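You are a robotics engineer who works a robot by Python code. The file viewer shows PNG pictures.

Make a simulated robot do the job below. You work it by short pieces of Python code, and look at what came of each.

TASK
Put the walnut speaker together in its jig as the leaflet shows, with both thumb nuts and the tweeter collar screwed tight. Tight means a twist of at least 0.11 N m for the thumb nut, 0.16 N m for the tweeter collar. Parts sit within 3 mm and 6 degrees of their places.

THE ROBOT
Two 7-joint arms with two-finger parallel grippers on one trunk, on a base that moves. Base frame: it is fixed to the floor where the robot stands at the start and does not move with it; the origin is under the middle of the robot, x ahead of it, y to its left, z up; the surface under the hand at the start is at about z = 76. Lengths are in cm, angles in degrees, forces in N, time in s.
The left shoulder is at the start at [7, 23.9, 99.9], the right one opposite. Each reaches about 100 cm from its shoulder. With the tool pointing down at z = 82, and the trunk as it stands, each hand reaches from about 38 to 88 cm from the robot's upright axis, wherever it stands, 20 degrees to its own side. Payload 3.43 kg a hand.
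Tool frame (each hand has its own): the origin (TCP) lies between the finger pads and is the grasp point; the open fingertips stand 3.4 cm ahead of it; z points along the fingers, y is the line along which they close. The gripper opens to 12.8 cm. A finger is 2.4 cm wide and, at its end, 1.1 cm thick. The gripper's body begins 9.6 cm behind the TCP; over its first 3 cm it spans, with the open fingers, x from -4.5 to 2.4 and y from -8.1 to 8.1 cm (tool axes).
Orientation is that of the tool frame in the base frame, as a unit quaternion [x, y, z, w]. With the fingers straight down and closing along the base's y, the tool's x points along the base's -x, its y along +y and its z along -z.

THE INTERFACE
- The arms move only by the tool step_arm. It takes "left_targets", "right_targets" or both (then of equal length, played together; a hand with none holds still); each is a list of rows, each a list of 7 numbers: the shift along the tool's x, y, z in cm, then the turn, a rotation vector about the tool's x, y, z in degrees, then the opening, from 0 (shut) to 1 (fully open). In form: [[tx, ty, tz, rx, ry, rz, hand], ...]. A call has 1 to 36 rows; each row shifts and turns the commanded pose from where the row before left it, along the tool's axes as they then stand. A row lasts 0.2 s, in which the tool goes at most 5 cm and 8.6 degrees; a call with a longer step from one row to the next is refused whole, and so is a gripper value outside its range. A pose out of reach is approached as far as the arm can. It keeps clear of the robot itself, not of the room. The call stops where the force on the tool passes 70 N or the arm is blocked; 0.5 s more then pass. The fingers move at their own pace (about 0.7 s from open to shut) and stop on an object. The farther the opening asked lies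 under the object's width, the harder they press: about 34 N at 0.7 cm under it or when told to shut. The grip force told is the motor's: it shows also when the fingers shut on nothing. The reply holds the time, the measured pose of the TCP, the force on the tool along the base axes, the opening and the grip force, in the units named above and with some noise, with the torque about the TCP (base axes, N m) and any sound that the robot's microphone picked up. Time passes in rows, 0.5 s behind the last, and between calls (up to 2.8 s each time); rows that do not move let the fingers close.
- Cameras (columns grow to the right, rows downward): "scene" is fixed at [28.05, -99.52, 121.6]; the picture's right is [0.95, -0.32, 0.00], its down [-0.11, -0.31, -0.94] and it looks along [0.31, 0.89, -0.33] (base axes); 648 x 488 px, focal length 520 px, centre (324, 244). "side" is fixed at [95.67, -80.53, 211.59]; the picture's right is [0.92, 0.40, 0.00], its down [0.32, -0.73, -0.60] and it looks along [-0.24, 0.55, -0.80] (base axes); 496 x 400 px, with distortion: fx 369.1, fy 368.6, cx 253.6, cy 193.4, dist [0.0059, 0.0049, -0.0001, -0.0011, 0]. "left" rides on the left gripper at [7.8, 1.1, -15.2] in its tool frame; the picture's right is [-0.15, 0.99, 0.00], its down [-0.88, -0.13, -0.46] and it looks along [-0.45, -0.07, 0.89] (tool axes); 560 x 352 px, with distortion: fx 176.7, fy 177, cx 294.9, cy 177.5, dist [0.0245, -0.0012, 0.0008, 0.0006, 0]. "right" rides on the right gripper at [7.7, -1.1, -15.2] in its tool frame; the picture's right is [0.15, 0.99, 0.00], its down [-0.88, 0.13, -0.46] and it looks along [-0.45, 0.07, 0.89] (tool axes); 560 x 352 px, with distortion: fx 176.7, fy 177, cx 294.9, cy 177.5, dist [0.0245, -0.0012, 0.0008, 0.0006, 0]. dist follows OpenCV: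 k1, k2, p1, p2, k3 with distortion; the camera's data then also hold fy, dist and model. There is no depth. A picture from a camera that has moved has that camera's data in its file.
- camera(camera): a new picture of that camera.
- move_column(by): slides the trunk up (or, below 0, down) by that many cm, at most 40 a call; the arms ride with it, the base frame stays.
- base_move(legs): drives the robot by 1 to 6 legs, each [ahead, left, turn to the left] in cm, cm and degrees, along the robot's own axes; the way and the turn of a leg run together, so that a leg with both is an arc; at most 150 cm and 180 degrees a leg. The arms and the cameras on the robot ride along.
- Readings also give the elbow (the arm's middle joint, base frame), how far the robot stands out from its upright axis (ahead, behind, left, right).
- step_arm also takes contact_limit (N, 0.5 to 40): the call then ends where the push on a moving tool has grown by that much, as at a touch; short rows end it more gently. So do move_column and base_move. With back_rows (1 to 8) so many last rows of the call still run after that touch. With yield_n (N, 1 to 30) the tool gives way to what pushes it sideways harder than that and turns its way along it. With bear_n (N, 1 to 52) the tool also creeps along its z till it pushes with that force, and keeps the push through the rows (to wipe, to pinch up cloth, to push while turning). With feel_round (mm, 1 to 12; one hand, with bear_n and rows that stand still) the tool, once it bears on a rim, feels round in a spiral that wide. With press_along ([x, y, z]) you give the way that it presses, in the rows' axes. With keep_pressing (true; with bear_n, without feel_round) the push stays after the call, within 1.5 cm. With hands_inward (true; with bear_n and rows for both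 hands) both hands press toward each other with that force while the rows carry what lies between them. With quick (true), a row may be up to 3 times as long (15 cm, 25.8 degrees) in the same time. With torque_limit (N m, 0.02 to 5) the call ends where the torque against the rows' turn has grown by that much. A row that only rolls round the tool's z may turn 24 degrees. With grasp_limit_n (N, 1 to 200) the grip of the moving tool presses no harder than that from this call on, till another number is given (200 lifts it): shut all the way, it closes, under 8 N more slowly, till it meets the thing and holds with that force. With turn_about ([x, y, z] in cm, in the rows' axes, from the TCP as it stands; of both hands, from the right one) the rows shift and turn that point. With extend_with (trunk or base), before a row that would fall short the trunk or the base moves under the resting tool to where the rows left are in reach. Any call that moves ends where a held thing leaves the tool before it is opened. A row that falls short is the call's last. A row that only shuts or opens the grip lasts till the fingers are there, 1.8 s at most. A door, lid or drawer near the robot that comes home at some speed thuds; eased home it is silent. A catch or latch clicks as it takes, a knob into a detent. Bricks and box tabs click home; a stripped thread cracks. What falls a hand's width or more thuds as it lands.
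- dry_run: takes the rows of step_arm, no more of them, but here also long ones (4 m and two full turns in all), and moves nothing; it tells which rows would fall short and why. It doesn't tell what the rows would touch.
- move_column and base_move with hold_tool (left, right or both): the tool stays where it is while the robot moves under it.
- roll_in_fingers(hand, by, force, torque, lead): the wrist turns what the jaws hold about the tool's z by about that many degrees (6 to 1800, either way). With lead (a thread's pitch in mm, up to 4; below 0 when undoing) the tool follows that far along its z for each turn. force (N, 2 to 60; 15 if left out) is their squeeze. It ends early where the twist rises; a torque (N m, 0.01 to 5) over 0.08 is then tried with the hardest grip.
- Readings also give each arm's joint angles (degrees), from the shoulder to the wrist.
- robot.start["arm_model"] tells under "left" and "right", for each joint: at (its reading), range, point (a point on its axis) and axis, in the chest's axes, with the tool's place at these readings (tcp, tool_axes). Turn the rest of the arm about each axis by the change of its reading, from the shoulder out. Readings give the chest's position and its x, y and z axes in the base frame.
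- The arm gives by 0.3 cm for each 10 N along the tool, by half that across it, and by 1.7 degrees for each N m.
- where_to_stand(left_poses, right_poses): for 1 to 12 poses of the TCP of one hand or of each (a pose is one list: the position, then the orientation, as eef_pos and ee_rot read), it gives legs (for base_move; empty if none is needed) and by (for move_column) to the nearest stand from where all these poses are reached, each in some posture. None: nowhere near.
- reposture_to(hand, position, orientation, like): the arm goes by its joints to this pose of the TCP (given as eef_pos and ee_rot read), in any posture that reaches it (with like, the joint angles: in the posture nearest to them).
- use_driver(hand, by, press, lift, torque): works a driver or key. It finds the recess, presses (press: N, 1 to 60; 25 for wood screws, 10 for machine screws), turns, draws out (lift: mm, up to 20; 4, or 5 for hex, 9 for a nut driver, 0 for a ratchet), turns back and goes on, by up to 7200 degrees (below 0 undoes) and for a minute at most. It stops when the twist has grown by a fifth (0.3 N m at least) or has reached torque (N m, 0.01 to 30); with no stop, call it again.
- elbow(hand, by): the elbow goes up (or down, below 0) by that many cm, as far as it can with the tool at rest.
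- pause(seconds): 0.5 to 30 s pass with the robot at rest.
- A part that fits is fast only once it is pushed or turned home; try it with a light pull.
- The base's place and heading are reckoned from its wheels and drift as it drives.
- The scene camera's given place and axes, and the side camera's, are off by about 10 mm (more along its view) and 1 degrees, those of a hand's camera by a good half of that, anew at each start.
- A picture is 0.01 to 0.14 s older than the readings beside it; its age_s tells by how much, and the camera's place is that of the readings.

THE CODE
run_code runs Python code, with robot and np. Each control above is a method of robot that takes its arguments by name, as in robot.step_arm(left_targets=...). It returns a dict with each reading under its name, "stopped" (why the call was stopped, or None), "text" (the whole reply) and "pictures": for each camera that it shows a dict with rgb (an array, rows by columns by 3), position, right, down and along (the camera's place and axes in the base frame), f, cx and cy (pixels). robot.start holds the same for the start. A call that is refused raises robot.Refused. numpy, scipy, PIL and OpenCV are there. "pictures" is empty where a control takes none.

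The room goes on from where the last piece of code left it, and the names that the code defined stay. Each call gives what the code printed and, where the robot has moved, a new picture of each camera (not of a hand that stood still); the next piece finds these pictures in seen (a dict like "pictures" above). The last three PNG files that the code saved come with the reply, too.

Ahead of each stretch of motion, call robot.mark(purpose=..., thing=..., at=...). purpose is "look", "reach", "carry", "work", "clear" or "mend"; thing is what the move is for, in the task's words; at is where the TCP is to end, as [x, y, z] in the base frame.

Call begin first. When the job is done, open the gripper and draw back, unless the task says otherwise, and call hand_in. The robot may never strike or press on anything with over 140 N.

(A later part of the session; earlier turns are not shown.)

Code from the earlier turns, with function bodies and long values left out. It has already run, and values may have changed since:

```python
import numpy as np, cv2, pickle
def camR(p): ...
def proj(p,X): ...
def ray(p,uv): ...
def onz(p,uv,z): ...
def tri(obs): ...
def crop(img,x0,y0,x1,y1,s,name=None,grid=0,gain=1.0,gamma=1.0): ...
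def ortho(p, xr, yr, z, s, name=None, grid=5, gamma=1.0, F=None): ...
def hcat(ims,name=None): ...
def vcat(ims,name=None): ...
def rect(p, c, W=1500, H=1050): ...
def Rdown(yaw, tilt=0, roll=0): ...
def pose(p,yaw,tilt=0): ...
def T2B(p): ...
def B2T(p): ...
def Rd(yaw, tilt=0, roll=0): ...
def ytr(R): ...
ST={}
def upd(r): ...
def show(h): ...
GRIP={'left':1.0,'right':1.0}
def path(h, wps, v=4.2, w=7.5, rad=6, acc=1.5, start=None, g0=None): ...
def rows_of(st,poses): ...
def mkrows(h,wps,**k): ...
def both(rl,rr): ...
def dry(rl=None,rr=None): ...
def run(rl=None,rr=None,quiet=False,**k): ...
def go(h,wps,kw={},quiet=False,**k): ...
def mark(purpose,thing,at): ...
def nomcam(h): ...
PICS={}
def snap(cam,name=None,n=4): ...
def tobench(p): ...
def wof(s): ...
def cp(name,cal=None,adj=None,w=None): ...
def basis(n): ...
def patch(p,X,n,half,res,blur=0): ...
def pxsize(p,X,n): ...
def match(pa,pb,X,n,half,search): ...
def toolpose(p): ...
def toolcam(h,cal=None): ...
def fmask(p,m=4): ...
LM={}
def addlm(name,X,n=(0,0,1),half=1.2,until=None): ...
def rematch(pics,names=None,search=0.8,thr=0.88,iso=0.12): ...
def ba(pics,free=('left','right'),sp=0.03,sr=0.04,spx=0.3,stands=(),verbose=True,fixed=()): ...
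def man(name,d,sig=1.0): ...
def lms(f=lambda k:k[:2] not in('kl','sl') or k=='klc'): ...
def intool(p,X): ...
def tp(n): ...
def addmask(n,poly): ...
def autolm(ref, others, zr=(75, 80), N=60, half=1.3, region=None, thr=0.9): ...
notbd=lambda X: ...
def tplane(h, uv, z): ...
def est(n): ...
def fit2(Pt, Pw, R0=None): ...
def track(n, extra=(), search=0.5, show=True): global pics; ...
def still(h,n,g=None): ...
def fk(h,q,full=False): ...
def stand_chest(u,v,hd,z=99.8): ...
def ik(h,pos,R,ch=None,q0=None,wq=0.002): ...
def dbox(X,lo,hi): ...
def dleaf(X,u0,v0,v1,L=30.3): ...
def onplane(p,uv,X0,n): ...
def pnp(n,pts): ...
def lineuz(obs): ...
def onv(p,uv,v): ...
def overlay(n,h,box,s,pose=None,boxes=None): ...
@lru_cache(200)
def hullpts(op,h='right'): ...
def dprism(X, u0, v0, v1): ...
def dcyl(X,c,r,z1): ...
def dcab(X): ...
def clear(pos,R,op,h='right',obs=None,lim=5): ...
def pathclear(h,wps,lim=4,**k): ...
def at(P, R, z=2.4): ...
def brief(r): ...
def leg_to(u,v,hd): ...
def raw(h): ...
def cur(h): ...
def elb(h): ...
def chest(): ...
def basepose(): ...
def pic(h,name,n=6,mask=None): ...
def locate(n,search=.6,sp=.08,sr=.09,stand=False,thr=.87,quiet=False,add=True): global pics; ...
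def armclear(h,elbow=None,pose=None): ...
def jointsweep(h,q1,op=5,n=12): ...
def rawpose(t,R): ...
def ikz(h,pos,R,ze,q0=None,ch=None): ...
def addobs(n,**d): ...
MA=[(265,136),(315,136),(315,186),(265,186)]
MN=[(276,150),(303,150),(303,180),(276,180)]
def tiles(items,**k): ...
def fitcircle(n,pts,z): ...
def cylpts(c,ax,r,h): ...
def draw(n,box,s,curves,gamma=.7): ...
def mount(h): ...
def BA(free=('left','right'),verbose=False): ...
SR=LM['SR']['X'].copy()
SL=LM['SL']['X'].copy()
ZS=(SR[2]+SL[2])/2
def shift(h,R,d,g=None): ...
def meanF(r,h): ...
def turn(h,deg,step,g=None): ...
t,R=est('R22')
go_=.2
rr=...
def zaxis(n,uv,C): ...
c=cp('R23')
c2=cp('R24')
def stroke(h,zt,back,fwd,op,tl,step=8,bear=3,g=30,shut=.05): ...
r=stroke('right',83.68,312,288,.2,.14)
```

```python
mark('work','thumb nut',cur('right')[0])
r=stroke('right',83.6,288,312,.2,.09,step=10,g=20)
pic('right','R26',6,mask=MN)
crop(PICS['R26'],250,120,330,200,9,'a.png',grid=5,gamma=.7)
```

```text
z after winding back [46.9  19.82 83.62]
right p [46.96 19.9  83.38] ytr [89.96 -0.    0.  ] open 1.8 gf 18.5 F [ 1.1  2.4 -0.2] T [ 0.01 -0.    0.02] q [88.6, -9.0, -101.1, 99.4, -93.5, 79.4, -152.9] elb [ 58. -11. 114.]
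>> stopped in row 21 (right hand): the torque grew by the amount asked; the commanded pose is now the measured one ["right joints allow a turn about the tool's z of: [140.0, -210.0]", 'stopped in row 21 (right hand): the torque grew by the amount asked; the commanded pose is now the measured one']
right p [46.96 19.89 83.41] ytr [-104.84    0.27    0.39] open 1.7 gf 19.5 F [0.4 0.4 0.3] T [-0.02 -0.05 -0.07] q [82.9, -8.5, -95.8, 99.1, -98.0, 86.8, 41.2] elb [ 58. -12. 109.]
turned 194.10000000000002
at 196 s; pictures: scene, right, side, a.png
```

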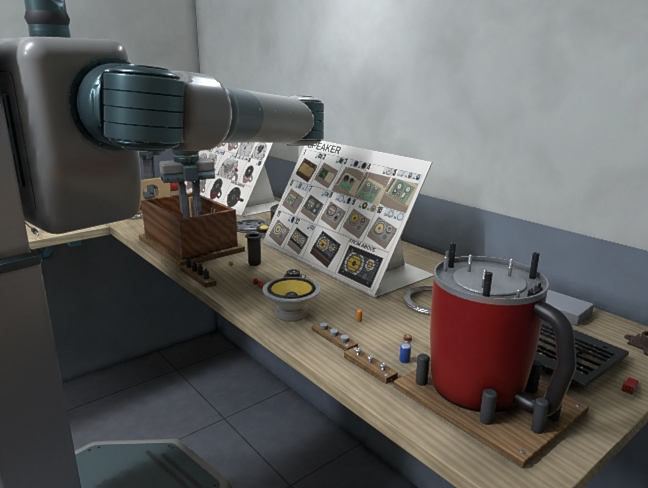

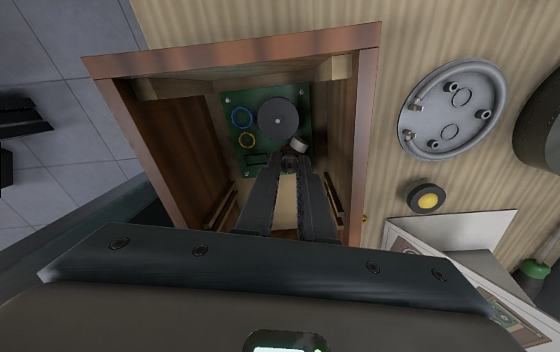

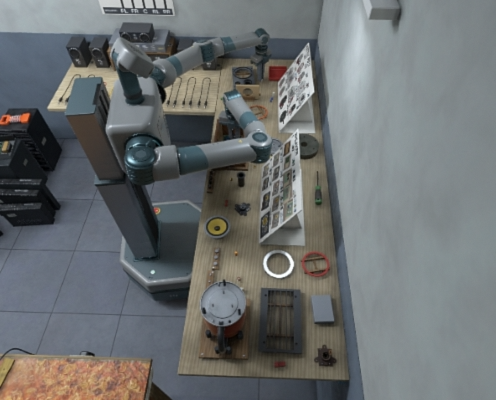

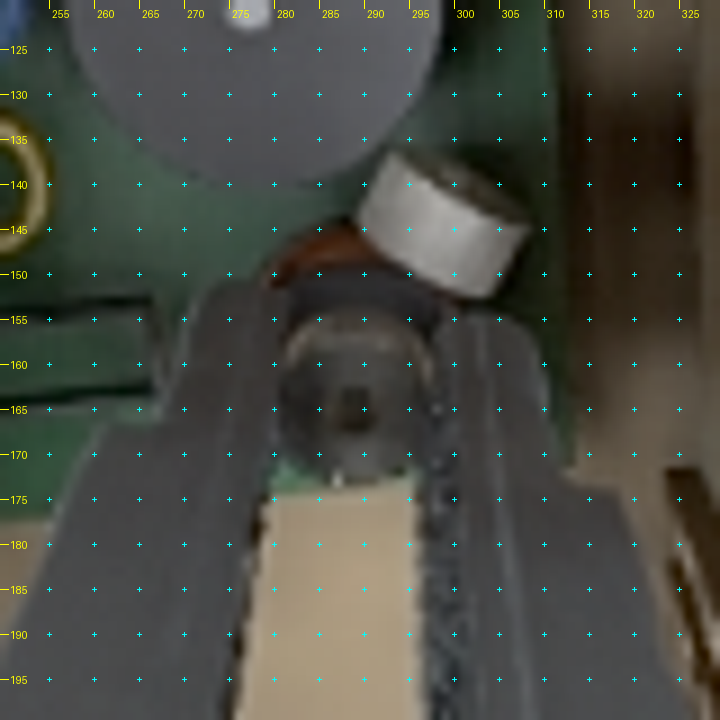

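```python
def tighten(h,target,inc=4,maxn=12,g=34,shut=0.):
    kw=lambda r:dict(rl=r) if h=='left' else dict(rr=r)
    run(**kw([[0,0,0,0,0,0,shut]]),grasp_limit_n=g,quiet=True); print('grip',ST[h+'_grasp_force'],'T',ST[h+'_torque'])
    for i in range(maxn):
        r=run(**kw(turn(h,inc,1.4)),quiet=True); T=ST[h+'_torque'][2]
        print(i,'T',T,'J7',ST[h+'_joint angles'][6],'F',ST[h+'_force'],[l for l in r['text'].split('\n') if 'heard' in l])
        if T>=target or r['stopped']: break
mark('work','thumb nut',cur('right')[0])
tighten('right',.15)
```

```text
grip 33.7 T [0.02, -0.07, 0.06]
0 T 0.1 J7 44.9 F [0.5, -1.6, -0.2] []
1 T 0.04 J7 48.8 F [0.8, -1.4, 1.2] []
2 T 0.09 J7 52.9 F [1.1, 1.9, -0.2] []
3 T 0.14 J7 56.6 F [-0.1, 4.0, -0.6] []
4 T 0.13 J7 60.7 F [-0.4, 0.3, 1.1] []
5 T 0.13 J7 64.6 F [0.3, -2.1, -0.1] []
6 T 0.13 J7 68.1 F [-2.2, -0.6, -0.4] []
7 T 0.13 J7 72.2 F [0.2, -1.2, -0.5] []
8 T 0.17 J7 76.2 F [0.8, 2.0, -0.7] []
at 205 s; pictures: scene, right, side
```

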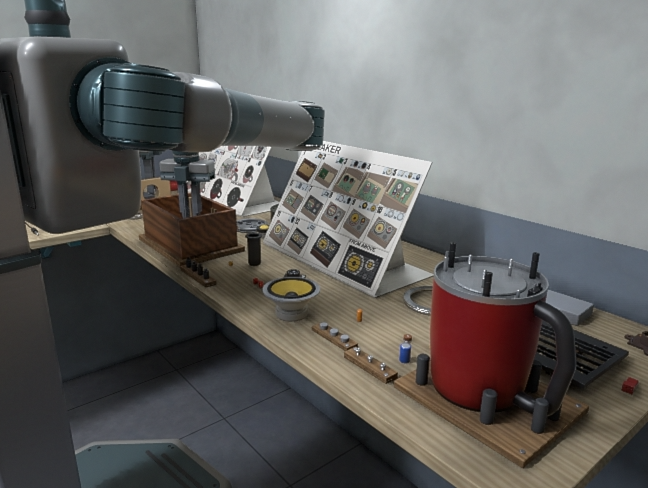

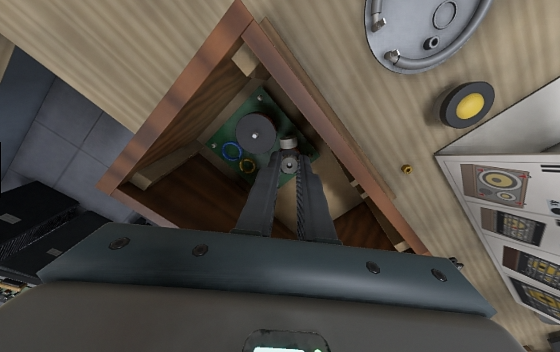

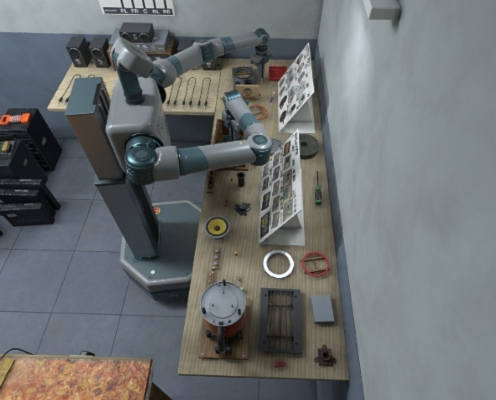

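```python
def readT(h,n=4):
    T=[]
    for i in range(n): r=upd(robot.pause(seconds=.5)); T.append(r[h+'_torque'][2])
    print('twist',T,np.mean(T).round(3))
run(None,turn('right',12,2))
readT('right',3)
pic('right','R27',8,mask=MN)
c=cp('R27')
a=crop(PICS['R27'],225,100,325,190,10,grid=5,gamma=.7)
b=tiles([('R27',proj(c,LM[k]['X'])) for k in('boxFL','boxFLi','boxNL','SL','ringB','pFR')],s=11,name=None,per=2)
hcat([a,b],'a.png')
```

```text
>> None ["right joints allow a turn about the tool's z of: [90.0, -260.0]"]
right p [46.95 19.9  83.4 ] ytr [-152.11   -0.02    0.51] open 1.66 gf 34.1 F [ 1.9  1.8 -0.4] T [-0.05 -0.02  0.16] q [80.7, -8.3, -93.8, 99.1, -99.8, 89.5, 88.1] elb [ 59. -12. 108.]
twist [0.11, 0.09, 0.04] 0.08
at 209 s; pictures: scene, right, side, a.png
```

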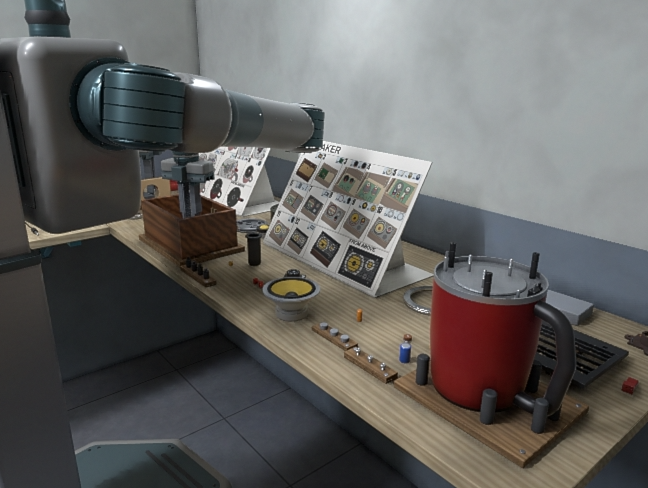

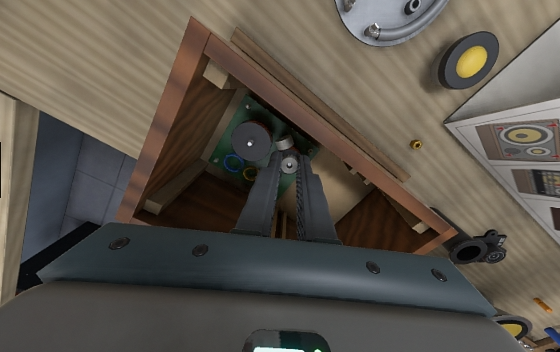

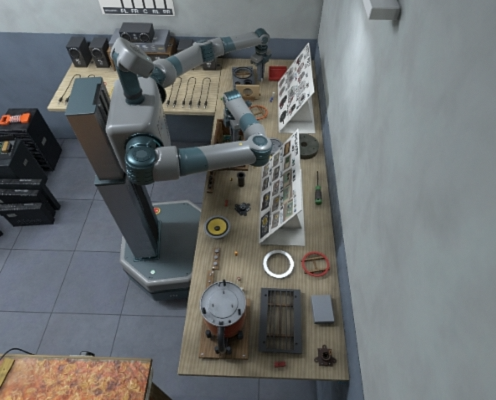

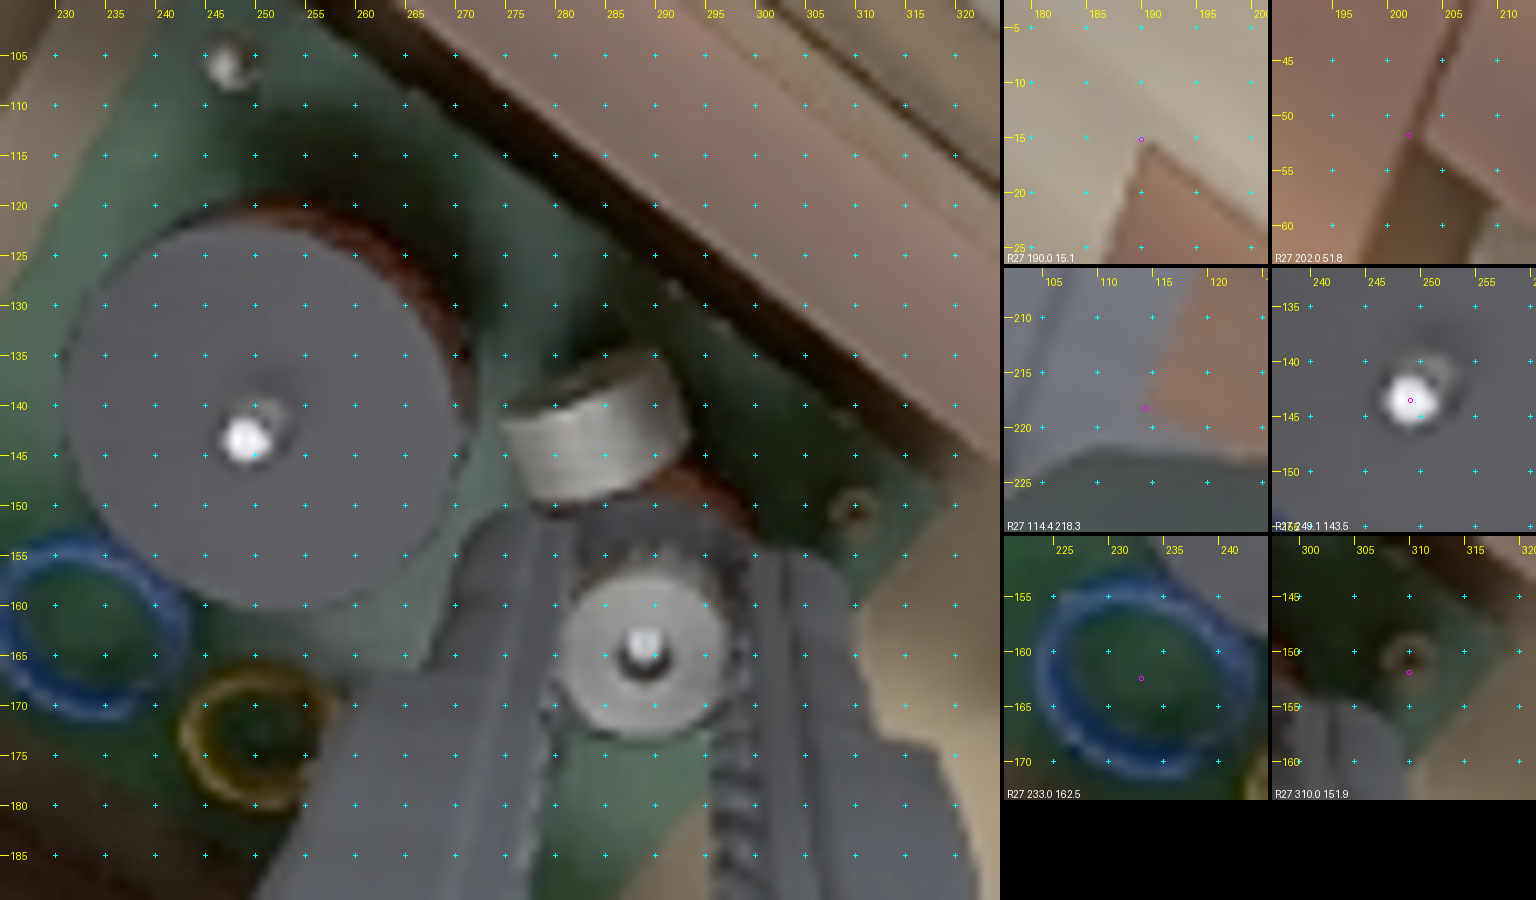

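```python
addobs('R27',boxFL=(190.2,15.0),boxFLi=(202.6,52.3),SL=(249.1,143.4),ringB=(233.2,162.2),ringY=(250.3,173.0))
t,R=locate('R27')
tg=np.array([SL[0],SL[1],82.15])
wr=[(t+[0,0,2],Rd(-140),.2),((46.6,22,85.5),Rd(-95),.28),(tg+[0,0,2.8],Rd(-90),.385),(tg,None,.385)]
print(pathclear('right',wr,rad=1,start=(t,R),g0=.2))
rr=[[0,0,0,0,0,0,.2]]+mkrows('right',wr,rad=1,start=(t,R),g0=.2,v=1.3,w=7.5)+still('right',1,.385)
mark('mend','large coil',tg); run(None,rr,grasp_limit_n=25)
pic('right','R28',6); c=cp('R28')
crop(PICS['R28'],230,120,350,220,9,'a.png',grid=5,gamma=.7)
```

```text
R27 20 pts, med px 0.55 adj [ 0.016  0.043  0.011 -0.108  0.072  0.121] tool [46.877 19.817 83.457] [-152.274    0.256    0.518] 
{'cab': (0.9, 'finger', [46.0, 23.0, 84.0]), 'table': (2.8, 'finger', [46.0, 24.0, 82.0])}
>> None ["right joints allow a turn about the tool's z of: [160.0, -190.0]"]
right p [46.54 24.34 82.06] ytr [-90.36  -0.35   0.31] open 4.95 gf 0.0 F [ 0.7  0.1 -0.2] T [0.   0.01 0.01] q [81.8, -14.2, -96.9, 90.8, -98.7, 85.0, 24.4] elb [ 57.  -8. 109.]
at 212 s; pictures: scene, right, side, a.png
```

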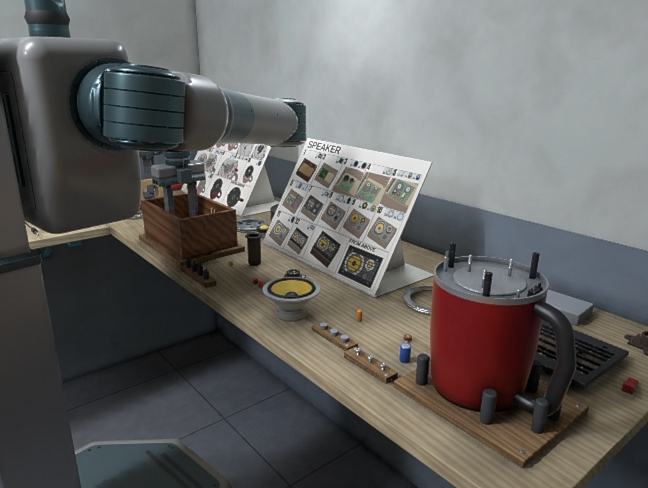

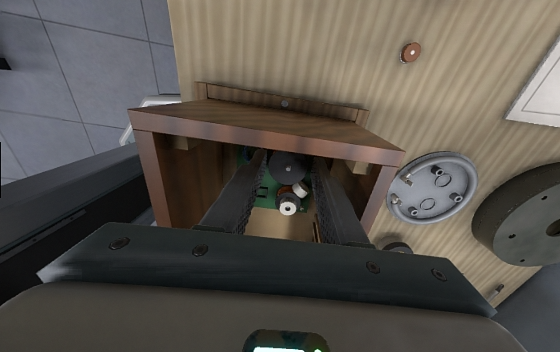

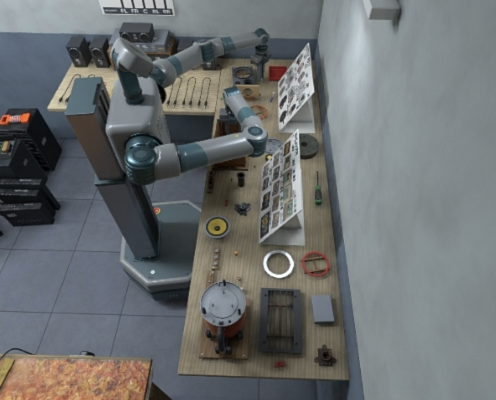

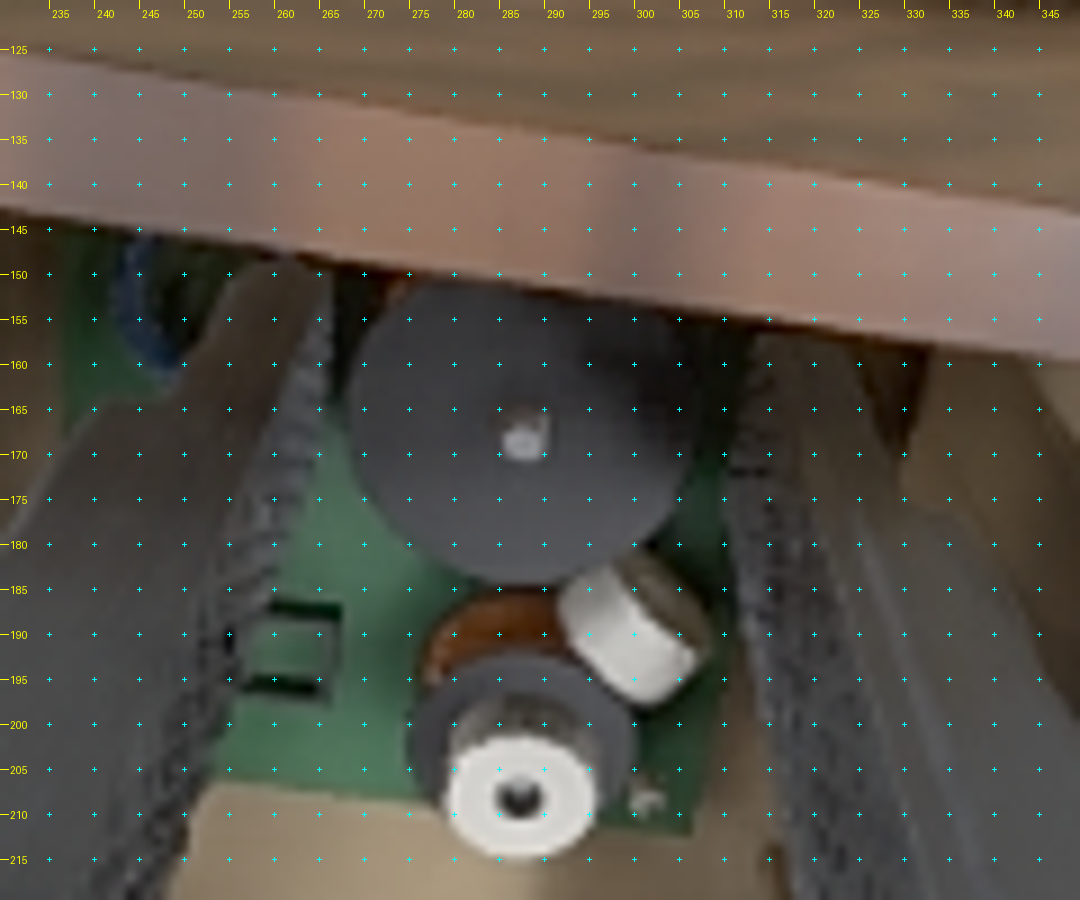

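```python
St=tplane('right',(287.6,168.6),82.1-ZS); print(St)
mark('mend','large coil',(SL[0],SL[1],86))
run(None,[[0,float(St[1]),0,0,0,0,.385],[0,0,0,0,0,0,.25]],grasp_limit_n=25)
r=run(None,[[0,0,-.3,0,0,0,.25]]+[[0,0,-.5,0,0,0,.25]]*7,contact_limit=8)
pic('right','R29',6,mask=MA)
crop(PICS['R29'],230,110,350,220,8,'a.png',grid=5,gamma=.7)
```

```text
[ 0.052 -0.113  1.67 ]
>> None ["right joints allow a turn about the tool's z of: [160.0, -190.0]"]
right p [46.35 24.56 82.02] ytr [-90.36  -0.19   0.28] open 4.18 gf 18.3 F [-0.6  1.   0. ] T [ 0.03 -0.01  0.  ] q [81.8, -14.3, -96.9, 90.9, -98.7, 85.1, 24.5] elb [ 56.  -8. 109.]
>> None ["right joints allow a turn about the tool's z of: [150.0, -190.0]"]
right p [46.29 24.45 85.81] ytr [-90.36  -0.22   0.12] open 4.13 gf 20.0 F [-0.1 -0.5 -0.9] T [ 0.02 -0.02  0.  ] q [84.8, -14.3, -93.9, 91.9, -95.7, 87.4, 25.0] elb [ 57.  -8. 111.]
at 215 s; pictures: scene, right, side, a.png
```

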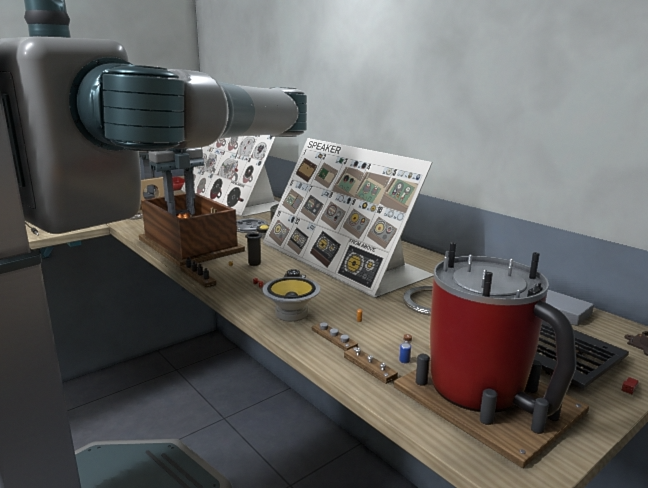

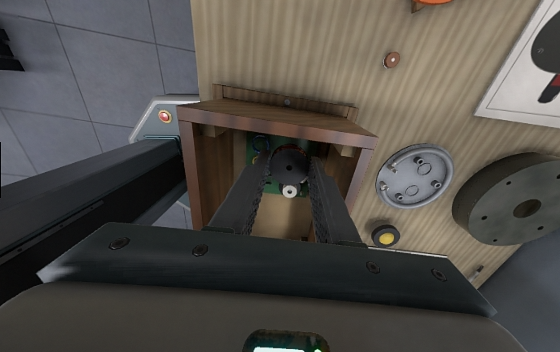

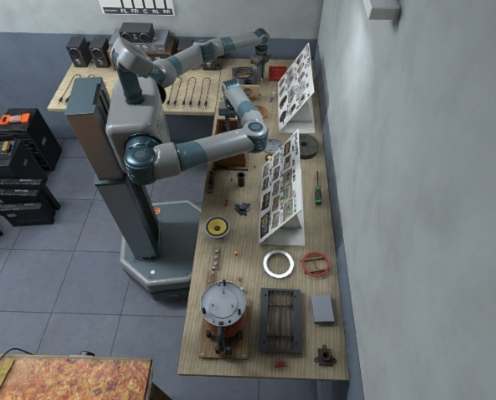

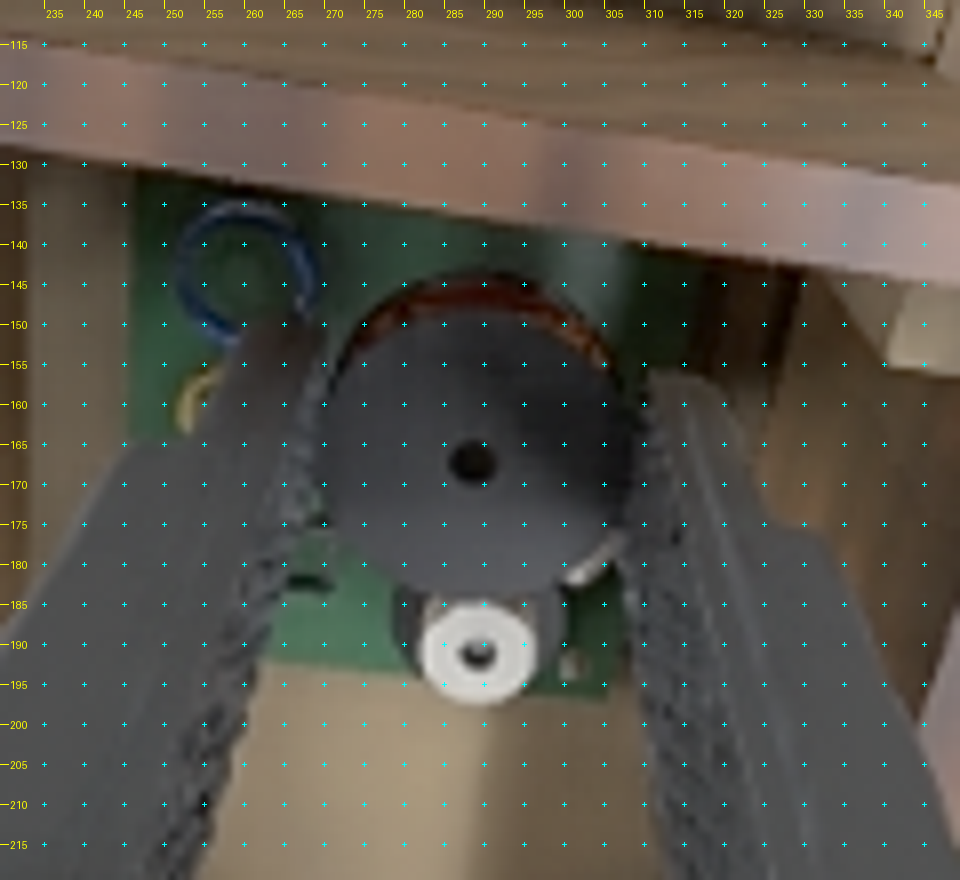

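```python
import inspect,types
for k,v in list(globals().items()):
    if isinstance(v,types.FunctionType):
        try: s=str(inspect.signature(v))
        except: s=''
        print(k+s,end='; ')
print()
show('right'); show('left')
from PIL import Image
Image.fromarray(PICS['R29']['rgb']).resize((1680,1056),Image.LANCZOS).save('a.png')
snap('scene','SC4',6); snap('side','SI4',6)
Image.fromarray(PICS['SC4']['rgb']).resize((1296,976),Image.LANCZOS).save('b.png')
Image.fromarray(PICS['SI4']['rgb']).resize((1240,1000),Image.LANCZOS).save('c.png')
```

```text
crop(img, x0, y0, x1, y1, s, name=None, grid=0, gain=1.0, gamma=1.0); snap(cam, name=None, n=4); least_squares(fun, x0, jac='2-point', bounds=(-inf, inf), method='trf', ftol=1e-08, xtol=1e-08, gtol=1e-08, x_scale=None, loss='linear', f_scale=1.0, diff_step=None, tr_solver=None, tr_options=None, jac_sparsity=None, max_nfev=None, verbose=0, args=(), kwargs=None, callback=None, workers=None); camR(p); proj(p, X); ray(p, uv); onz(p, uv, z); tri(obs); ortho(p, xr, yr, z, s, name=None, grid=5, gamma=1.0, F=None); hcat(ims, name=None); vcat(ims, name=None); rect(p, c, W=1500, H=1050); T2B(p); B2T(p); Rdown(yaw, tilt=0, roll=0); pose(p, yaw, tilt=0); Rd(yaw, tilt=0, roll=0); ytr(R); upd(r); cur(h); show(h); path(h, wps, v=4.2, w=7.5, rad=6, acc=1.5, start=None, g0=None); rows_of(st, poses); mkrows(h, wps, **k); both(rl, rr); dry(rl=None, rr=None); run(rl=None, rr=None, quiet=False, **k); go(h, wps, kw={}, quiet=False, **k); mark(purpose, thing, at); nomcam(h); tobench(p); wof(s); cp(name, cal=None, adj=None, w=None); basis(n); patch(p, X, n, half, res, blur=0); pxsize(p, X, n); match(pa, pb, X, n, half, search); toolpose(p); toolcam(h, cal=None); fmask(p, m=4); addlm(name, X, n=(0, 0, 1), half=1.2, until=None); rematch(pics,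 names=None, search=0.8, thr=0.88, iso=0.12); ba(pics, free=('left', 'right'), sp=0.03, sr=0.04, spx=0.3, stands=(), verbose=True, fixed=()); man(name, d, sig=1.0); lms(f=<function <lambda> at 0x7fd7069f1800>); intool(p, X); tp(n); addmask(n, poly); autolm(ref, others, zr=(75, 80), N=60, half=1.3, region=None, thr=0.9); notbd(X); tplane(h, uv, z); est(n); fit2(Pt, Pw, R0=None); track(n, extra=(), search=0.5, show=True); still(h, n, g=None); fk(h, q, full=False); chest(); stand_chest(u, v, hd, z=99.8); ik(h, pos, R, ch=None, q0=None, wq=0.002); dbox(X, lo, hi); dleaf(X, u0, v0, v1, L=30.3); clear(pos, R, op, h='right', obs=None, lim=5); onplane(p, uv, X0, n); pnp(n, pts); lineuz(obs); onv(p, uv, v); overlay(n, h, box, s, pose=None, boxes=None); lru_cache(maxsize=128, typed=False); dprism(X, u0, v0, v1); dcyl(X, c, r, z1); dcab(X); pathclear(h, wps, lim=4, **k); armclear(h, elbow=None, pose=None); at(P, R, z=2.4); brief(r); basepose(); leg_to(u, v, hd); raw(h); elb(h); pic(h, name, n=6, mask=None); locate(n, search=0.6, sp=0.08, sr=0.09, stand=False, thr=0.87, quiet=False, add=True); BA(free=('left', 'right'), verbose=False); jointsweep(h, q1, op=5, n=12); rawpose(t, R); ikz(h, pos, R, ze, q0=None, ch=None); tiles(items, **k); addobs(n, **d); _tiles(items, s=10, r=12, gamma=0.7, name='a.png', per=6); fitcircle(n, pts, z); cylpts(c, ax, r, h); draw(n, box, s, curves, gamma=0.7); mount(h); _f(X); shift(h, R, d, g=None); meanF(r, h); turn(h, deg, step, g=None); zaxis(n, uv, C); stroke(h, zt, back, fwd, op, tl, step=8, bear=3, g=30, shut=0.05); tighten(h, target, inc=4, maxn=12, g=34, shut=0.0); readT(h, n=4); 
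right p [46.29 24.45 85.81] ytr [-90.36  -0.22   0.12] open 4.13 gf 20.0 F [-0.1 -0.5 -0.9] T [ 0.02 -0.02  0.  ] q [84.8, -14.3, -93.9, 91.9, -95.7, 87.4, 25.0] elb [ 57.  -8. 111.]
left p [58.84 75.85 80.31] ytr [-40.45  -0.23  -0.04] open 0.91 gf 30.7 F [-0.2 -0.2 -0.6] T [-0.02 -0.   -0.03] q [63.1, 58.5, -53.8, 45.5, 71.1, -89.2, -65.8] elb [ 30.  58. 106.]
at 215 s; pictures: a.png, b.png, c.png
```

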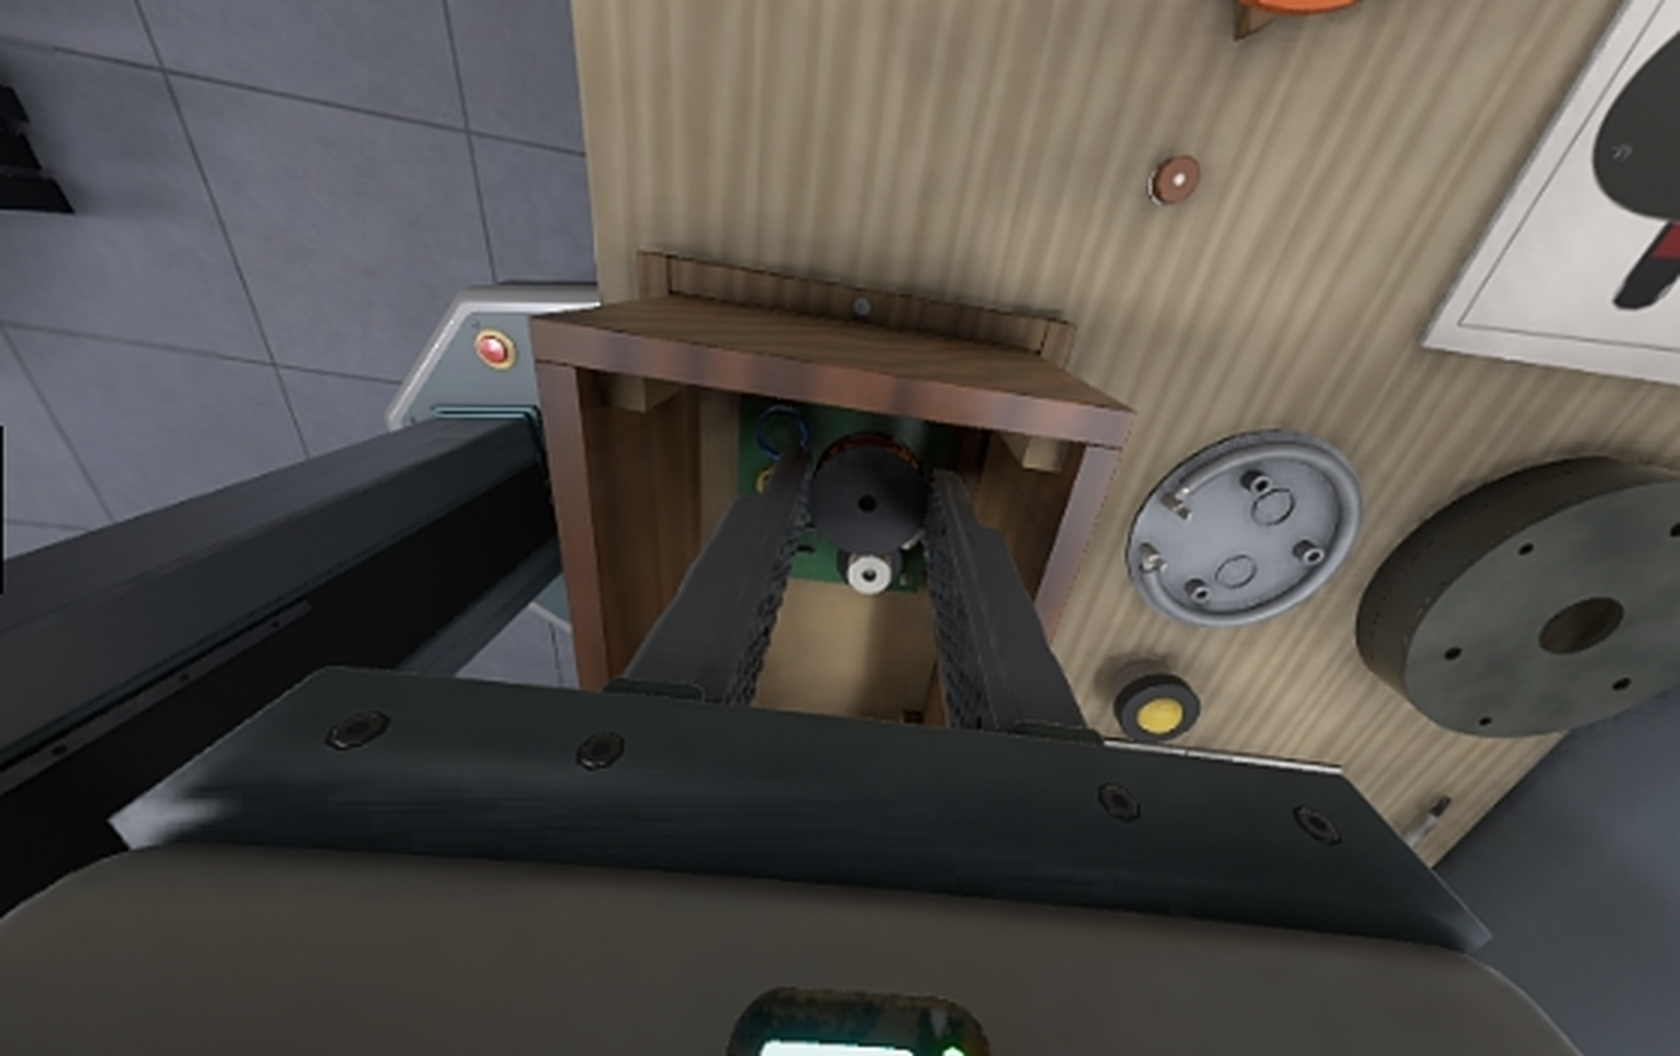

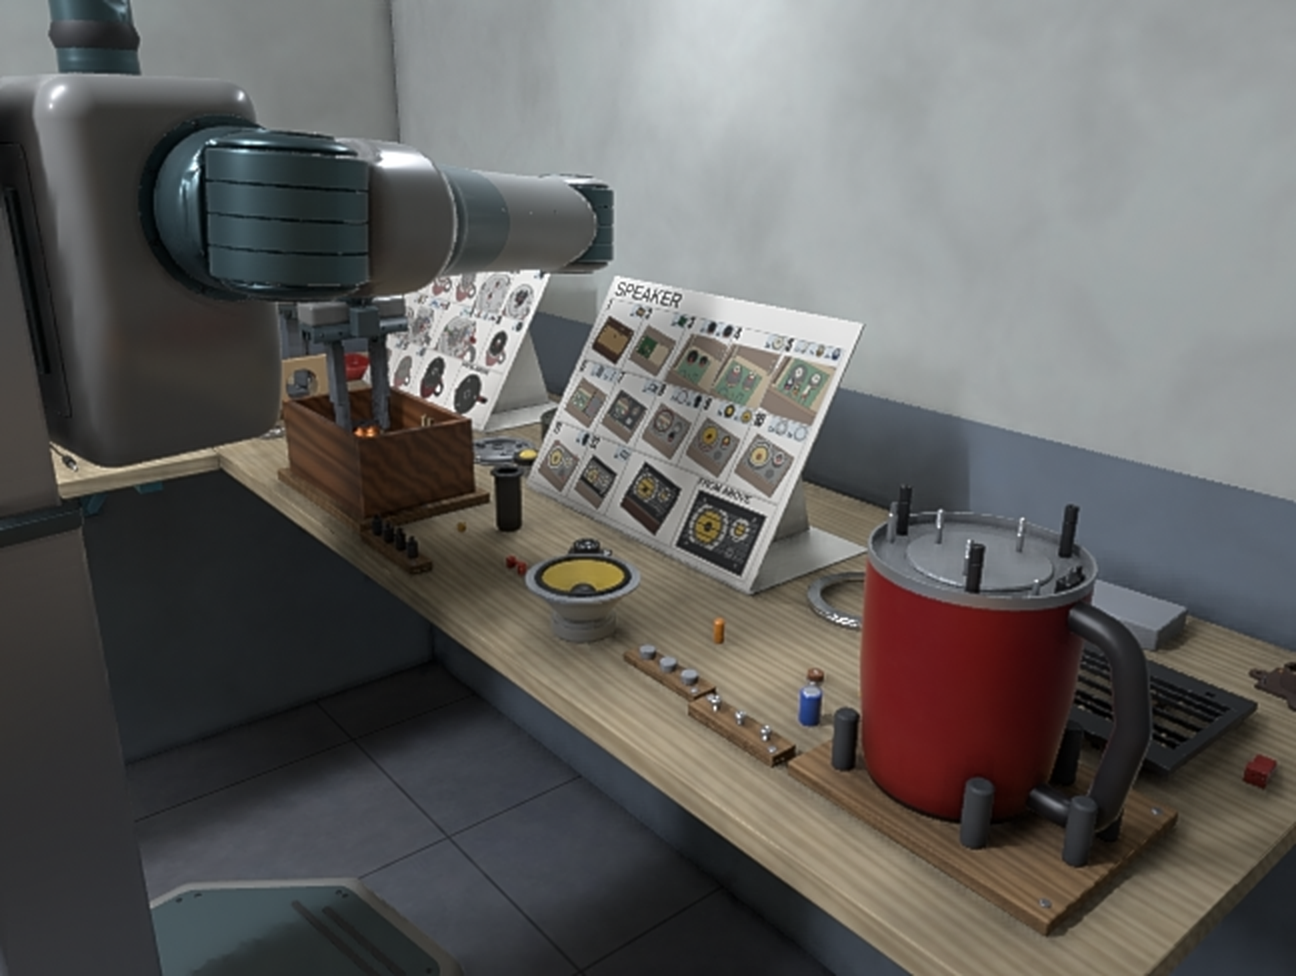

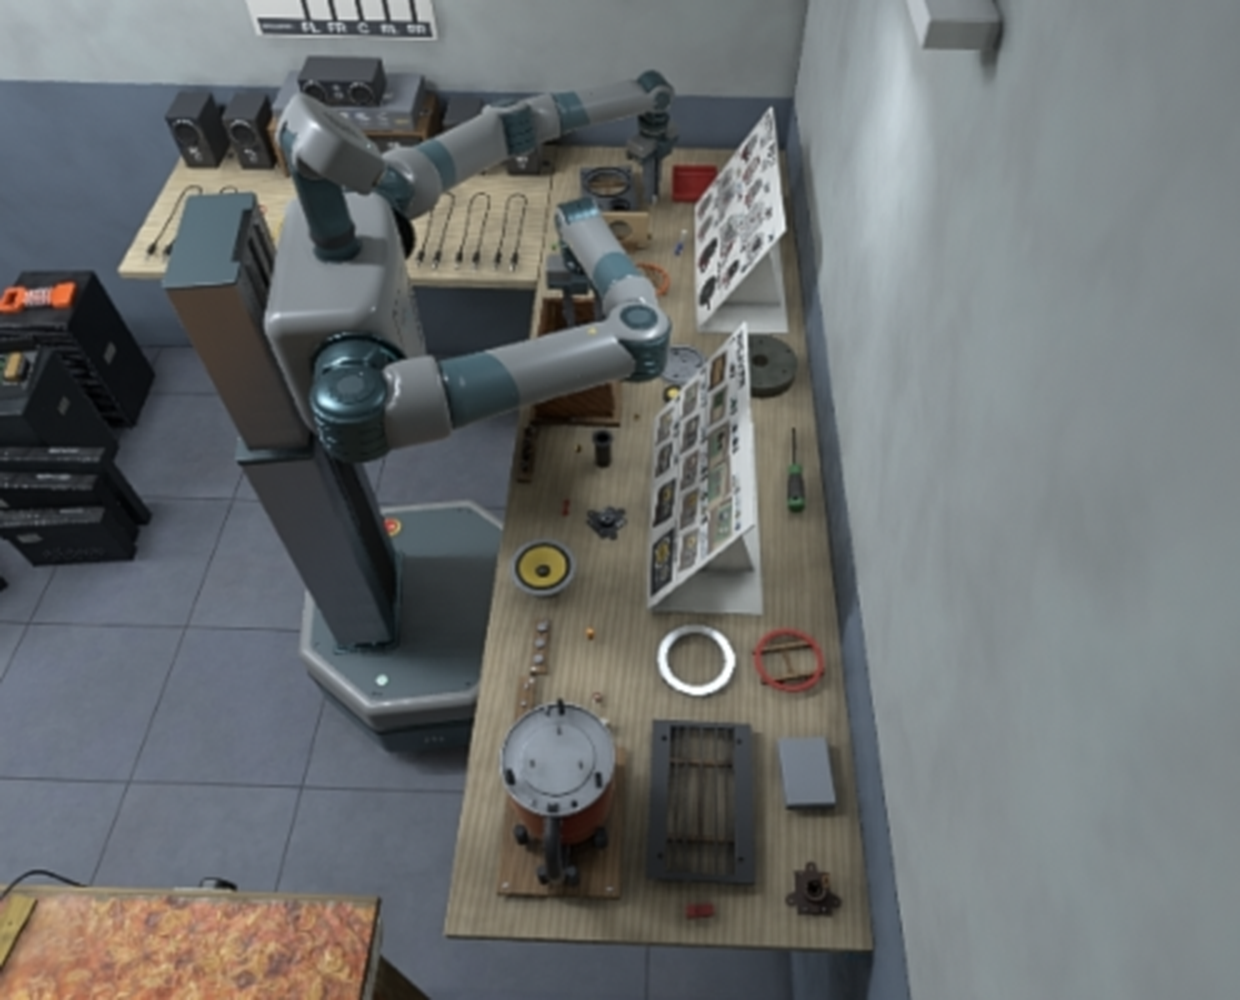

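```python
print(list(PICS))
for n in ['R26','R27','R28','R29']:
    t,R=est(n); print(n,t,ytr(R),PICS[n]['opening'])
hcat([crop(PICS[n],240,120,350,220,7,gamma=.7,grid=10) for n in ['R27','R28']],'a.png')
```

```text
['SC0', 'SI0', 'LE0', 'RI0', 'L1', 'SI1', 'SC1', 'L2', 'L3', 'L4', 'L5', 'L6', 'L7', 'L8', 'L9', 'L10', 'SC2', 'SI2', 'L11', 'R1', 'L12', 'R2', 'L13', 'R3', 'L14', 'R4', 'R5', 'L15', 'R6', 'L16', 'L17', 'L18', 'R7', 'R8', 'L19', 'R9', 'R10', 'R11', 'R12', 'R13', 'R14', 'R15', 'R16', 'SC3', 'R17', 'R18', 'R19', 'R20', 'R21', 'R22', 'R23', 'R24', 'R25', 'R26', 'R27', 'R28', 'R29', 'SC4', 'SI4']
R26 [46.937 19.689 83.425] [-104.785    0.481    0.407] 1.7
R27 [46.877 19.817 83.457] [-152.274    0.256    0.518] 1.66
R28 [46.484 24.132 81.933] [-90.359  -0.111   0.38 ] 4.95
R29 [46.431 24.337 85.89 ] [-90.337  -0.203   0.344] 4.13
at 215 s; pictures: a.png
```

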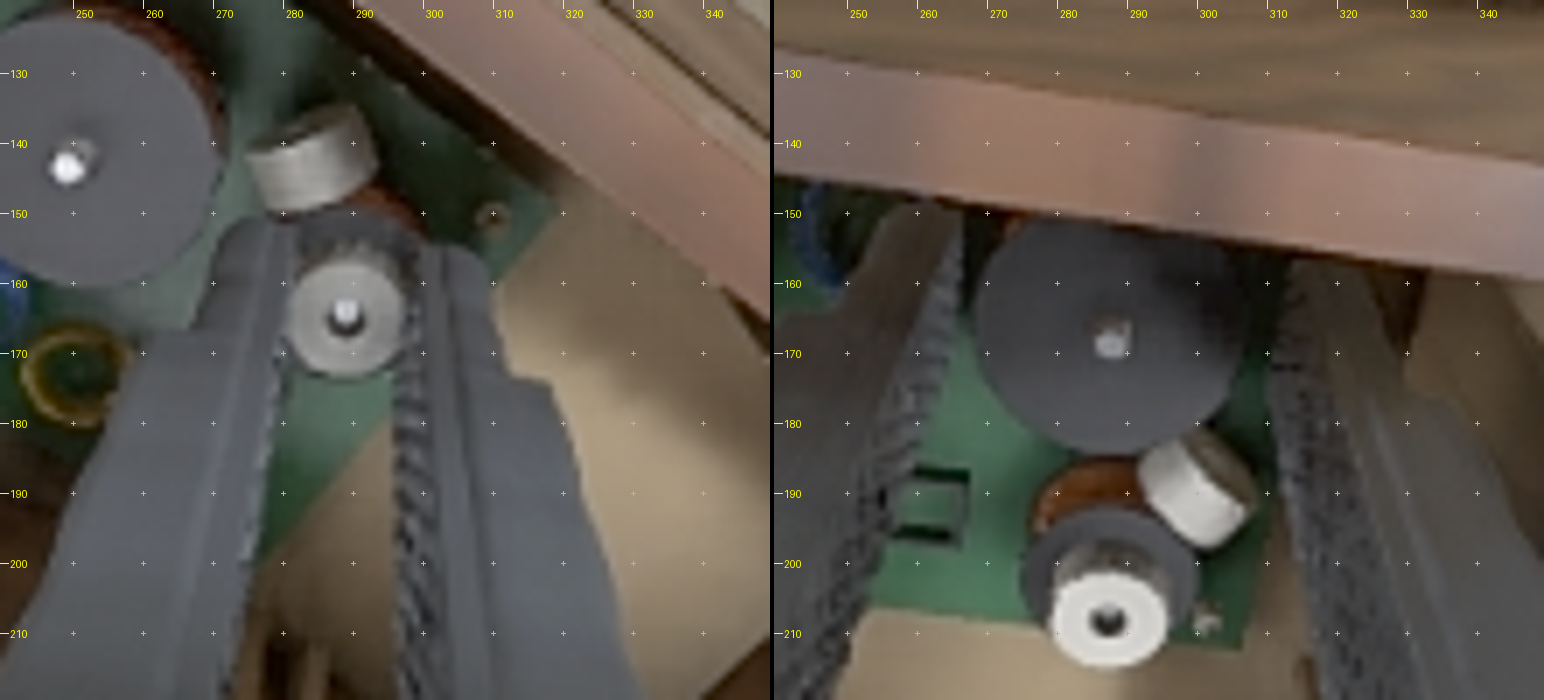

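```python
mark('mend','large coil',(45.3,12.3,81.1))
R=Rd(-90.3)
wps=[((46.2,23,87.0),R,None),((45.3,12.3,86.5),R,None),((45.3,12.3,81.9),R,None)]
print(pathclear('right',wps,rad=2.5))
rr=mkrows('right',wps,rad=2.5,v=3.5); dry(rr=rr)
r=run(rr=rr)
r=run(rr=[[0,0,.3,0,0,0,GRIP['right']]]*5,contact_limit=3)
pic('right','R30',4,MA); locate('R30')
crop(PICS['R30'],170,80,420,260,5,'a.png',grid=10,gamma=.7)
```

```text
{'cab': (2.0, 'finger', [46.0, 24.0, 86.0]), 'table': (2.5, 'finger', [45.0, 12.0, 82.0])}
7 rows: every row is in reach
>> None ["right joints allow a turn about the tool's z of: [150.0, -200.0]"]
right p [45.31 12.29 81.99] ytr [-90.46  -0.     0.  ] open 4.13 gf 20.5 F [ 0.1 -0.6 -0.6] T [-0.01  0.02 -0.01] q [81.8, 0.3, -98.1, 113.5, -101.0, 85.9, 32.7] elb [ 60. -18. 109.]
>> stopped in row 5 (right hand): the force on the tool changed by as much as was asked; the commanded pose now lies on the row's line, as far along as the tool got ["right joints allow a turn about the tool's z of: [150.0, -200.0]", "stopped in row 5 (right hand): the force on the tool changed by as much as was asked; the commanded pose now lies on the row's line, as far along as the tool got"]
right p [45.27 12.2  81.08] ytr [-90.46   0.03   0.16] open 4.13 gf 19.9 F [ 1.   0.3 -0.6] T [ 0.01 -0.04 -0.01] q [81.2, 0.1, -98.7, 113.0, -101.9, 85.5, 32.6] elb [ 60. -18. 108.]
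R30 few matches 1
R30 1 pts, med px -1.00 adj None tool [45.333 12.089 81.166] [-90.297   0.117  -0.002]
at 218 s; pictures: scene, right, side, a.png
```

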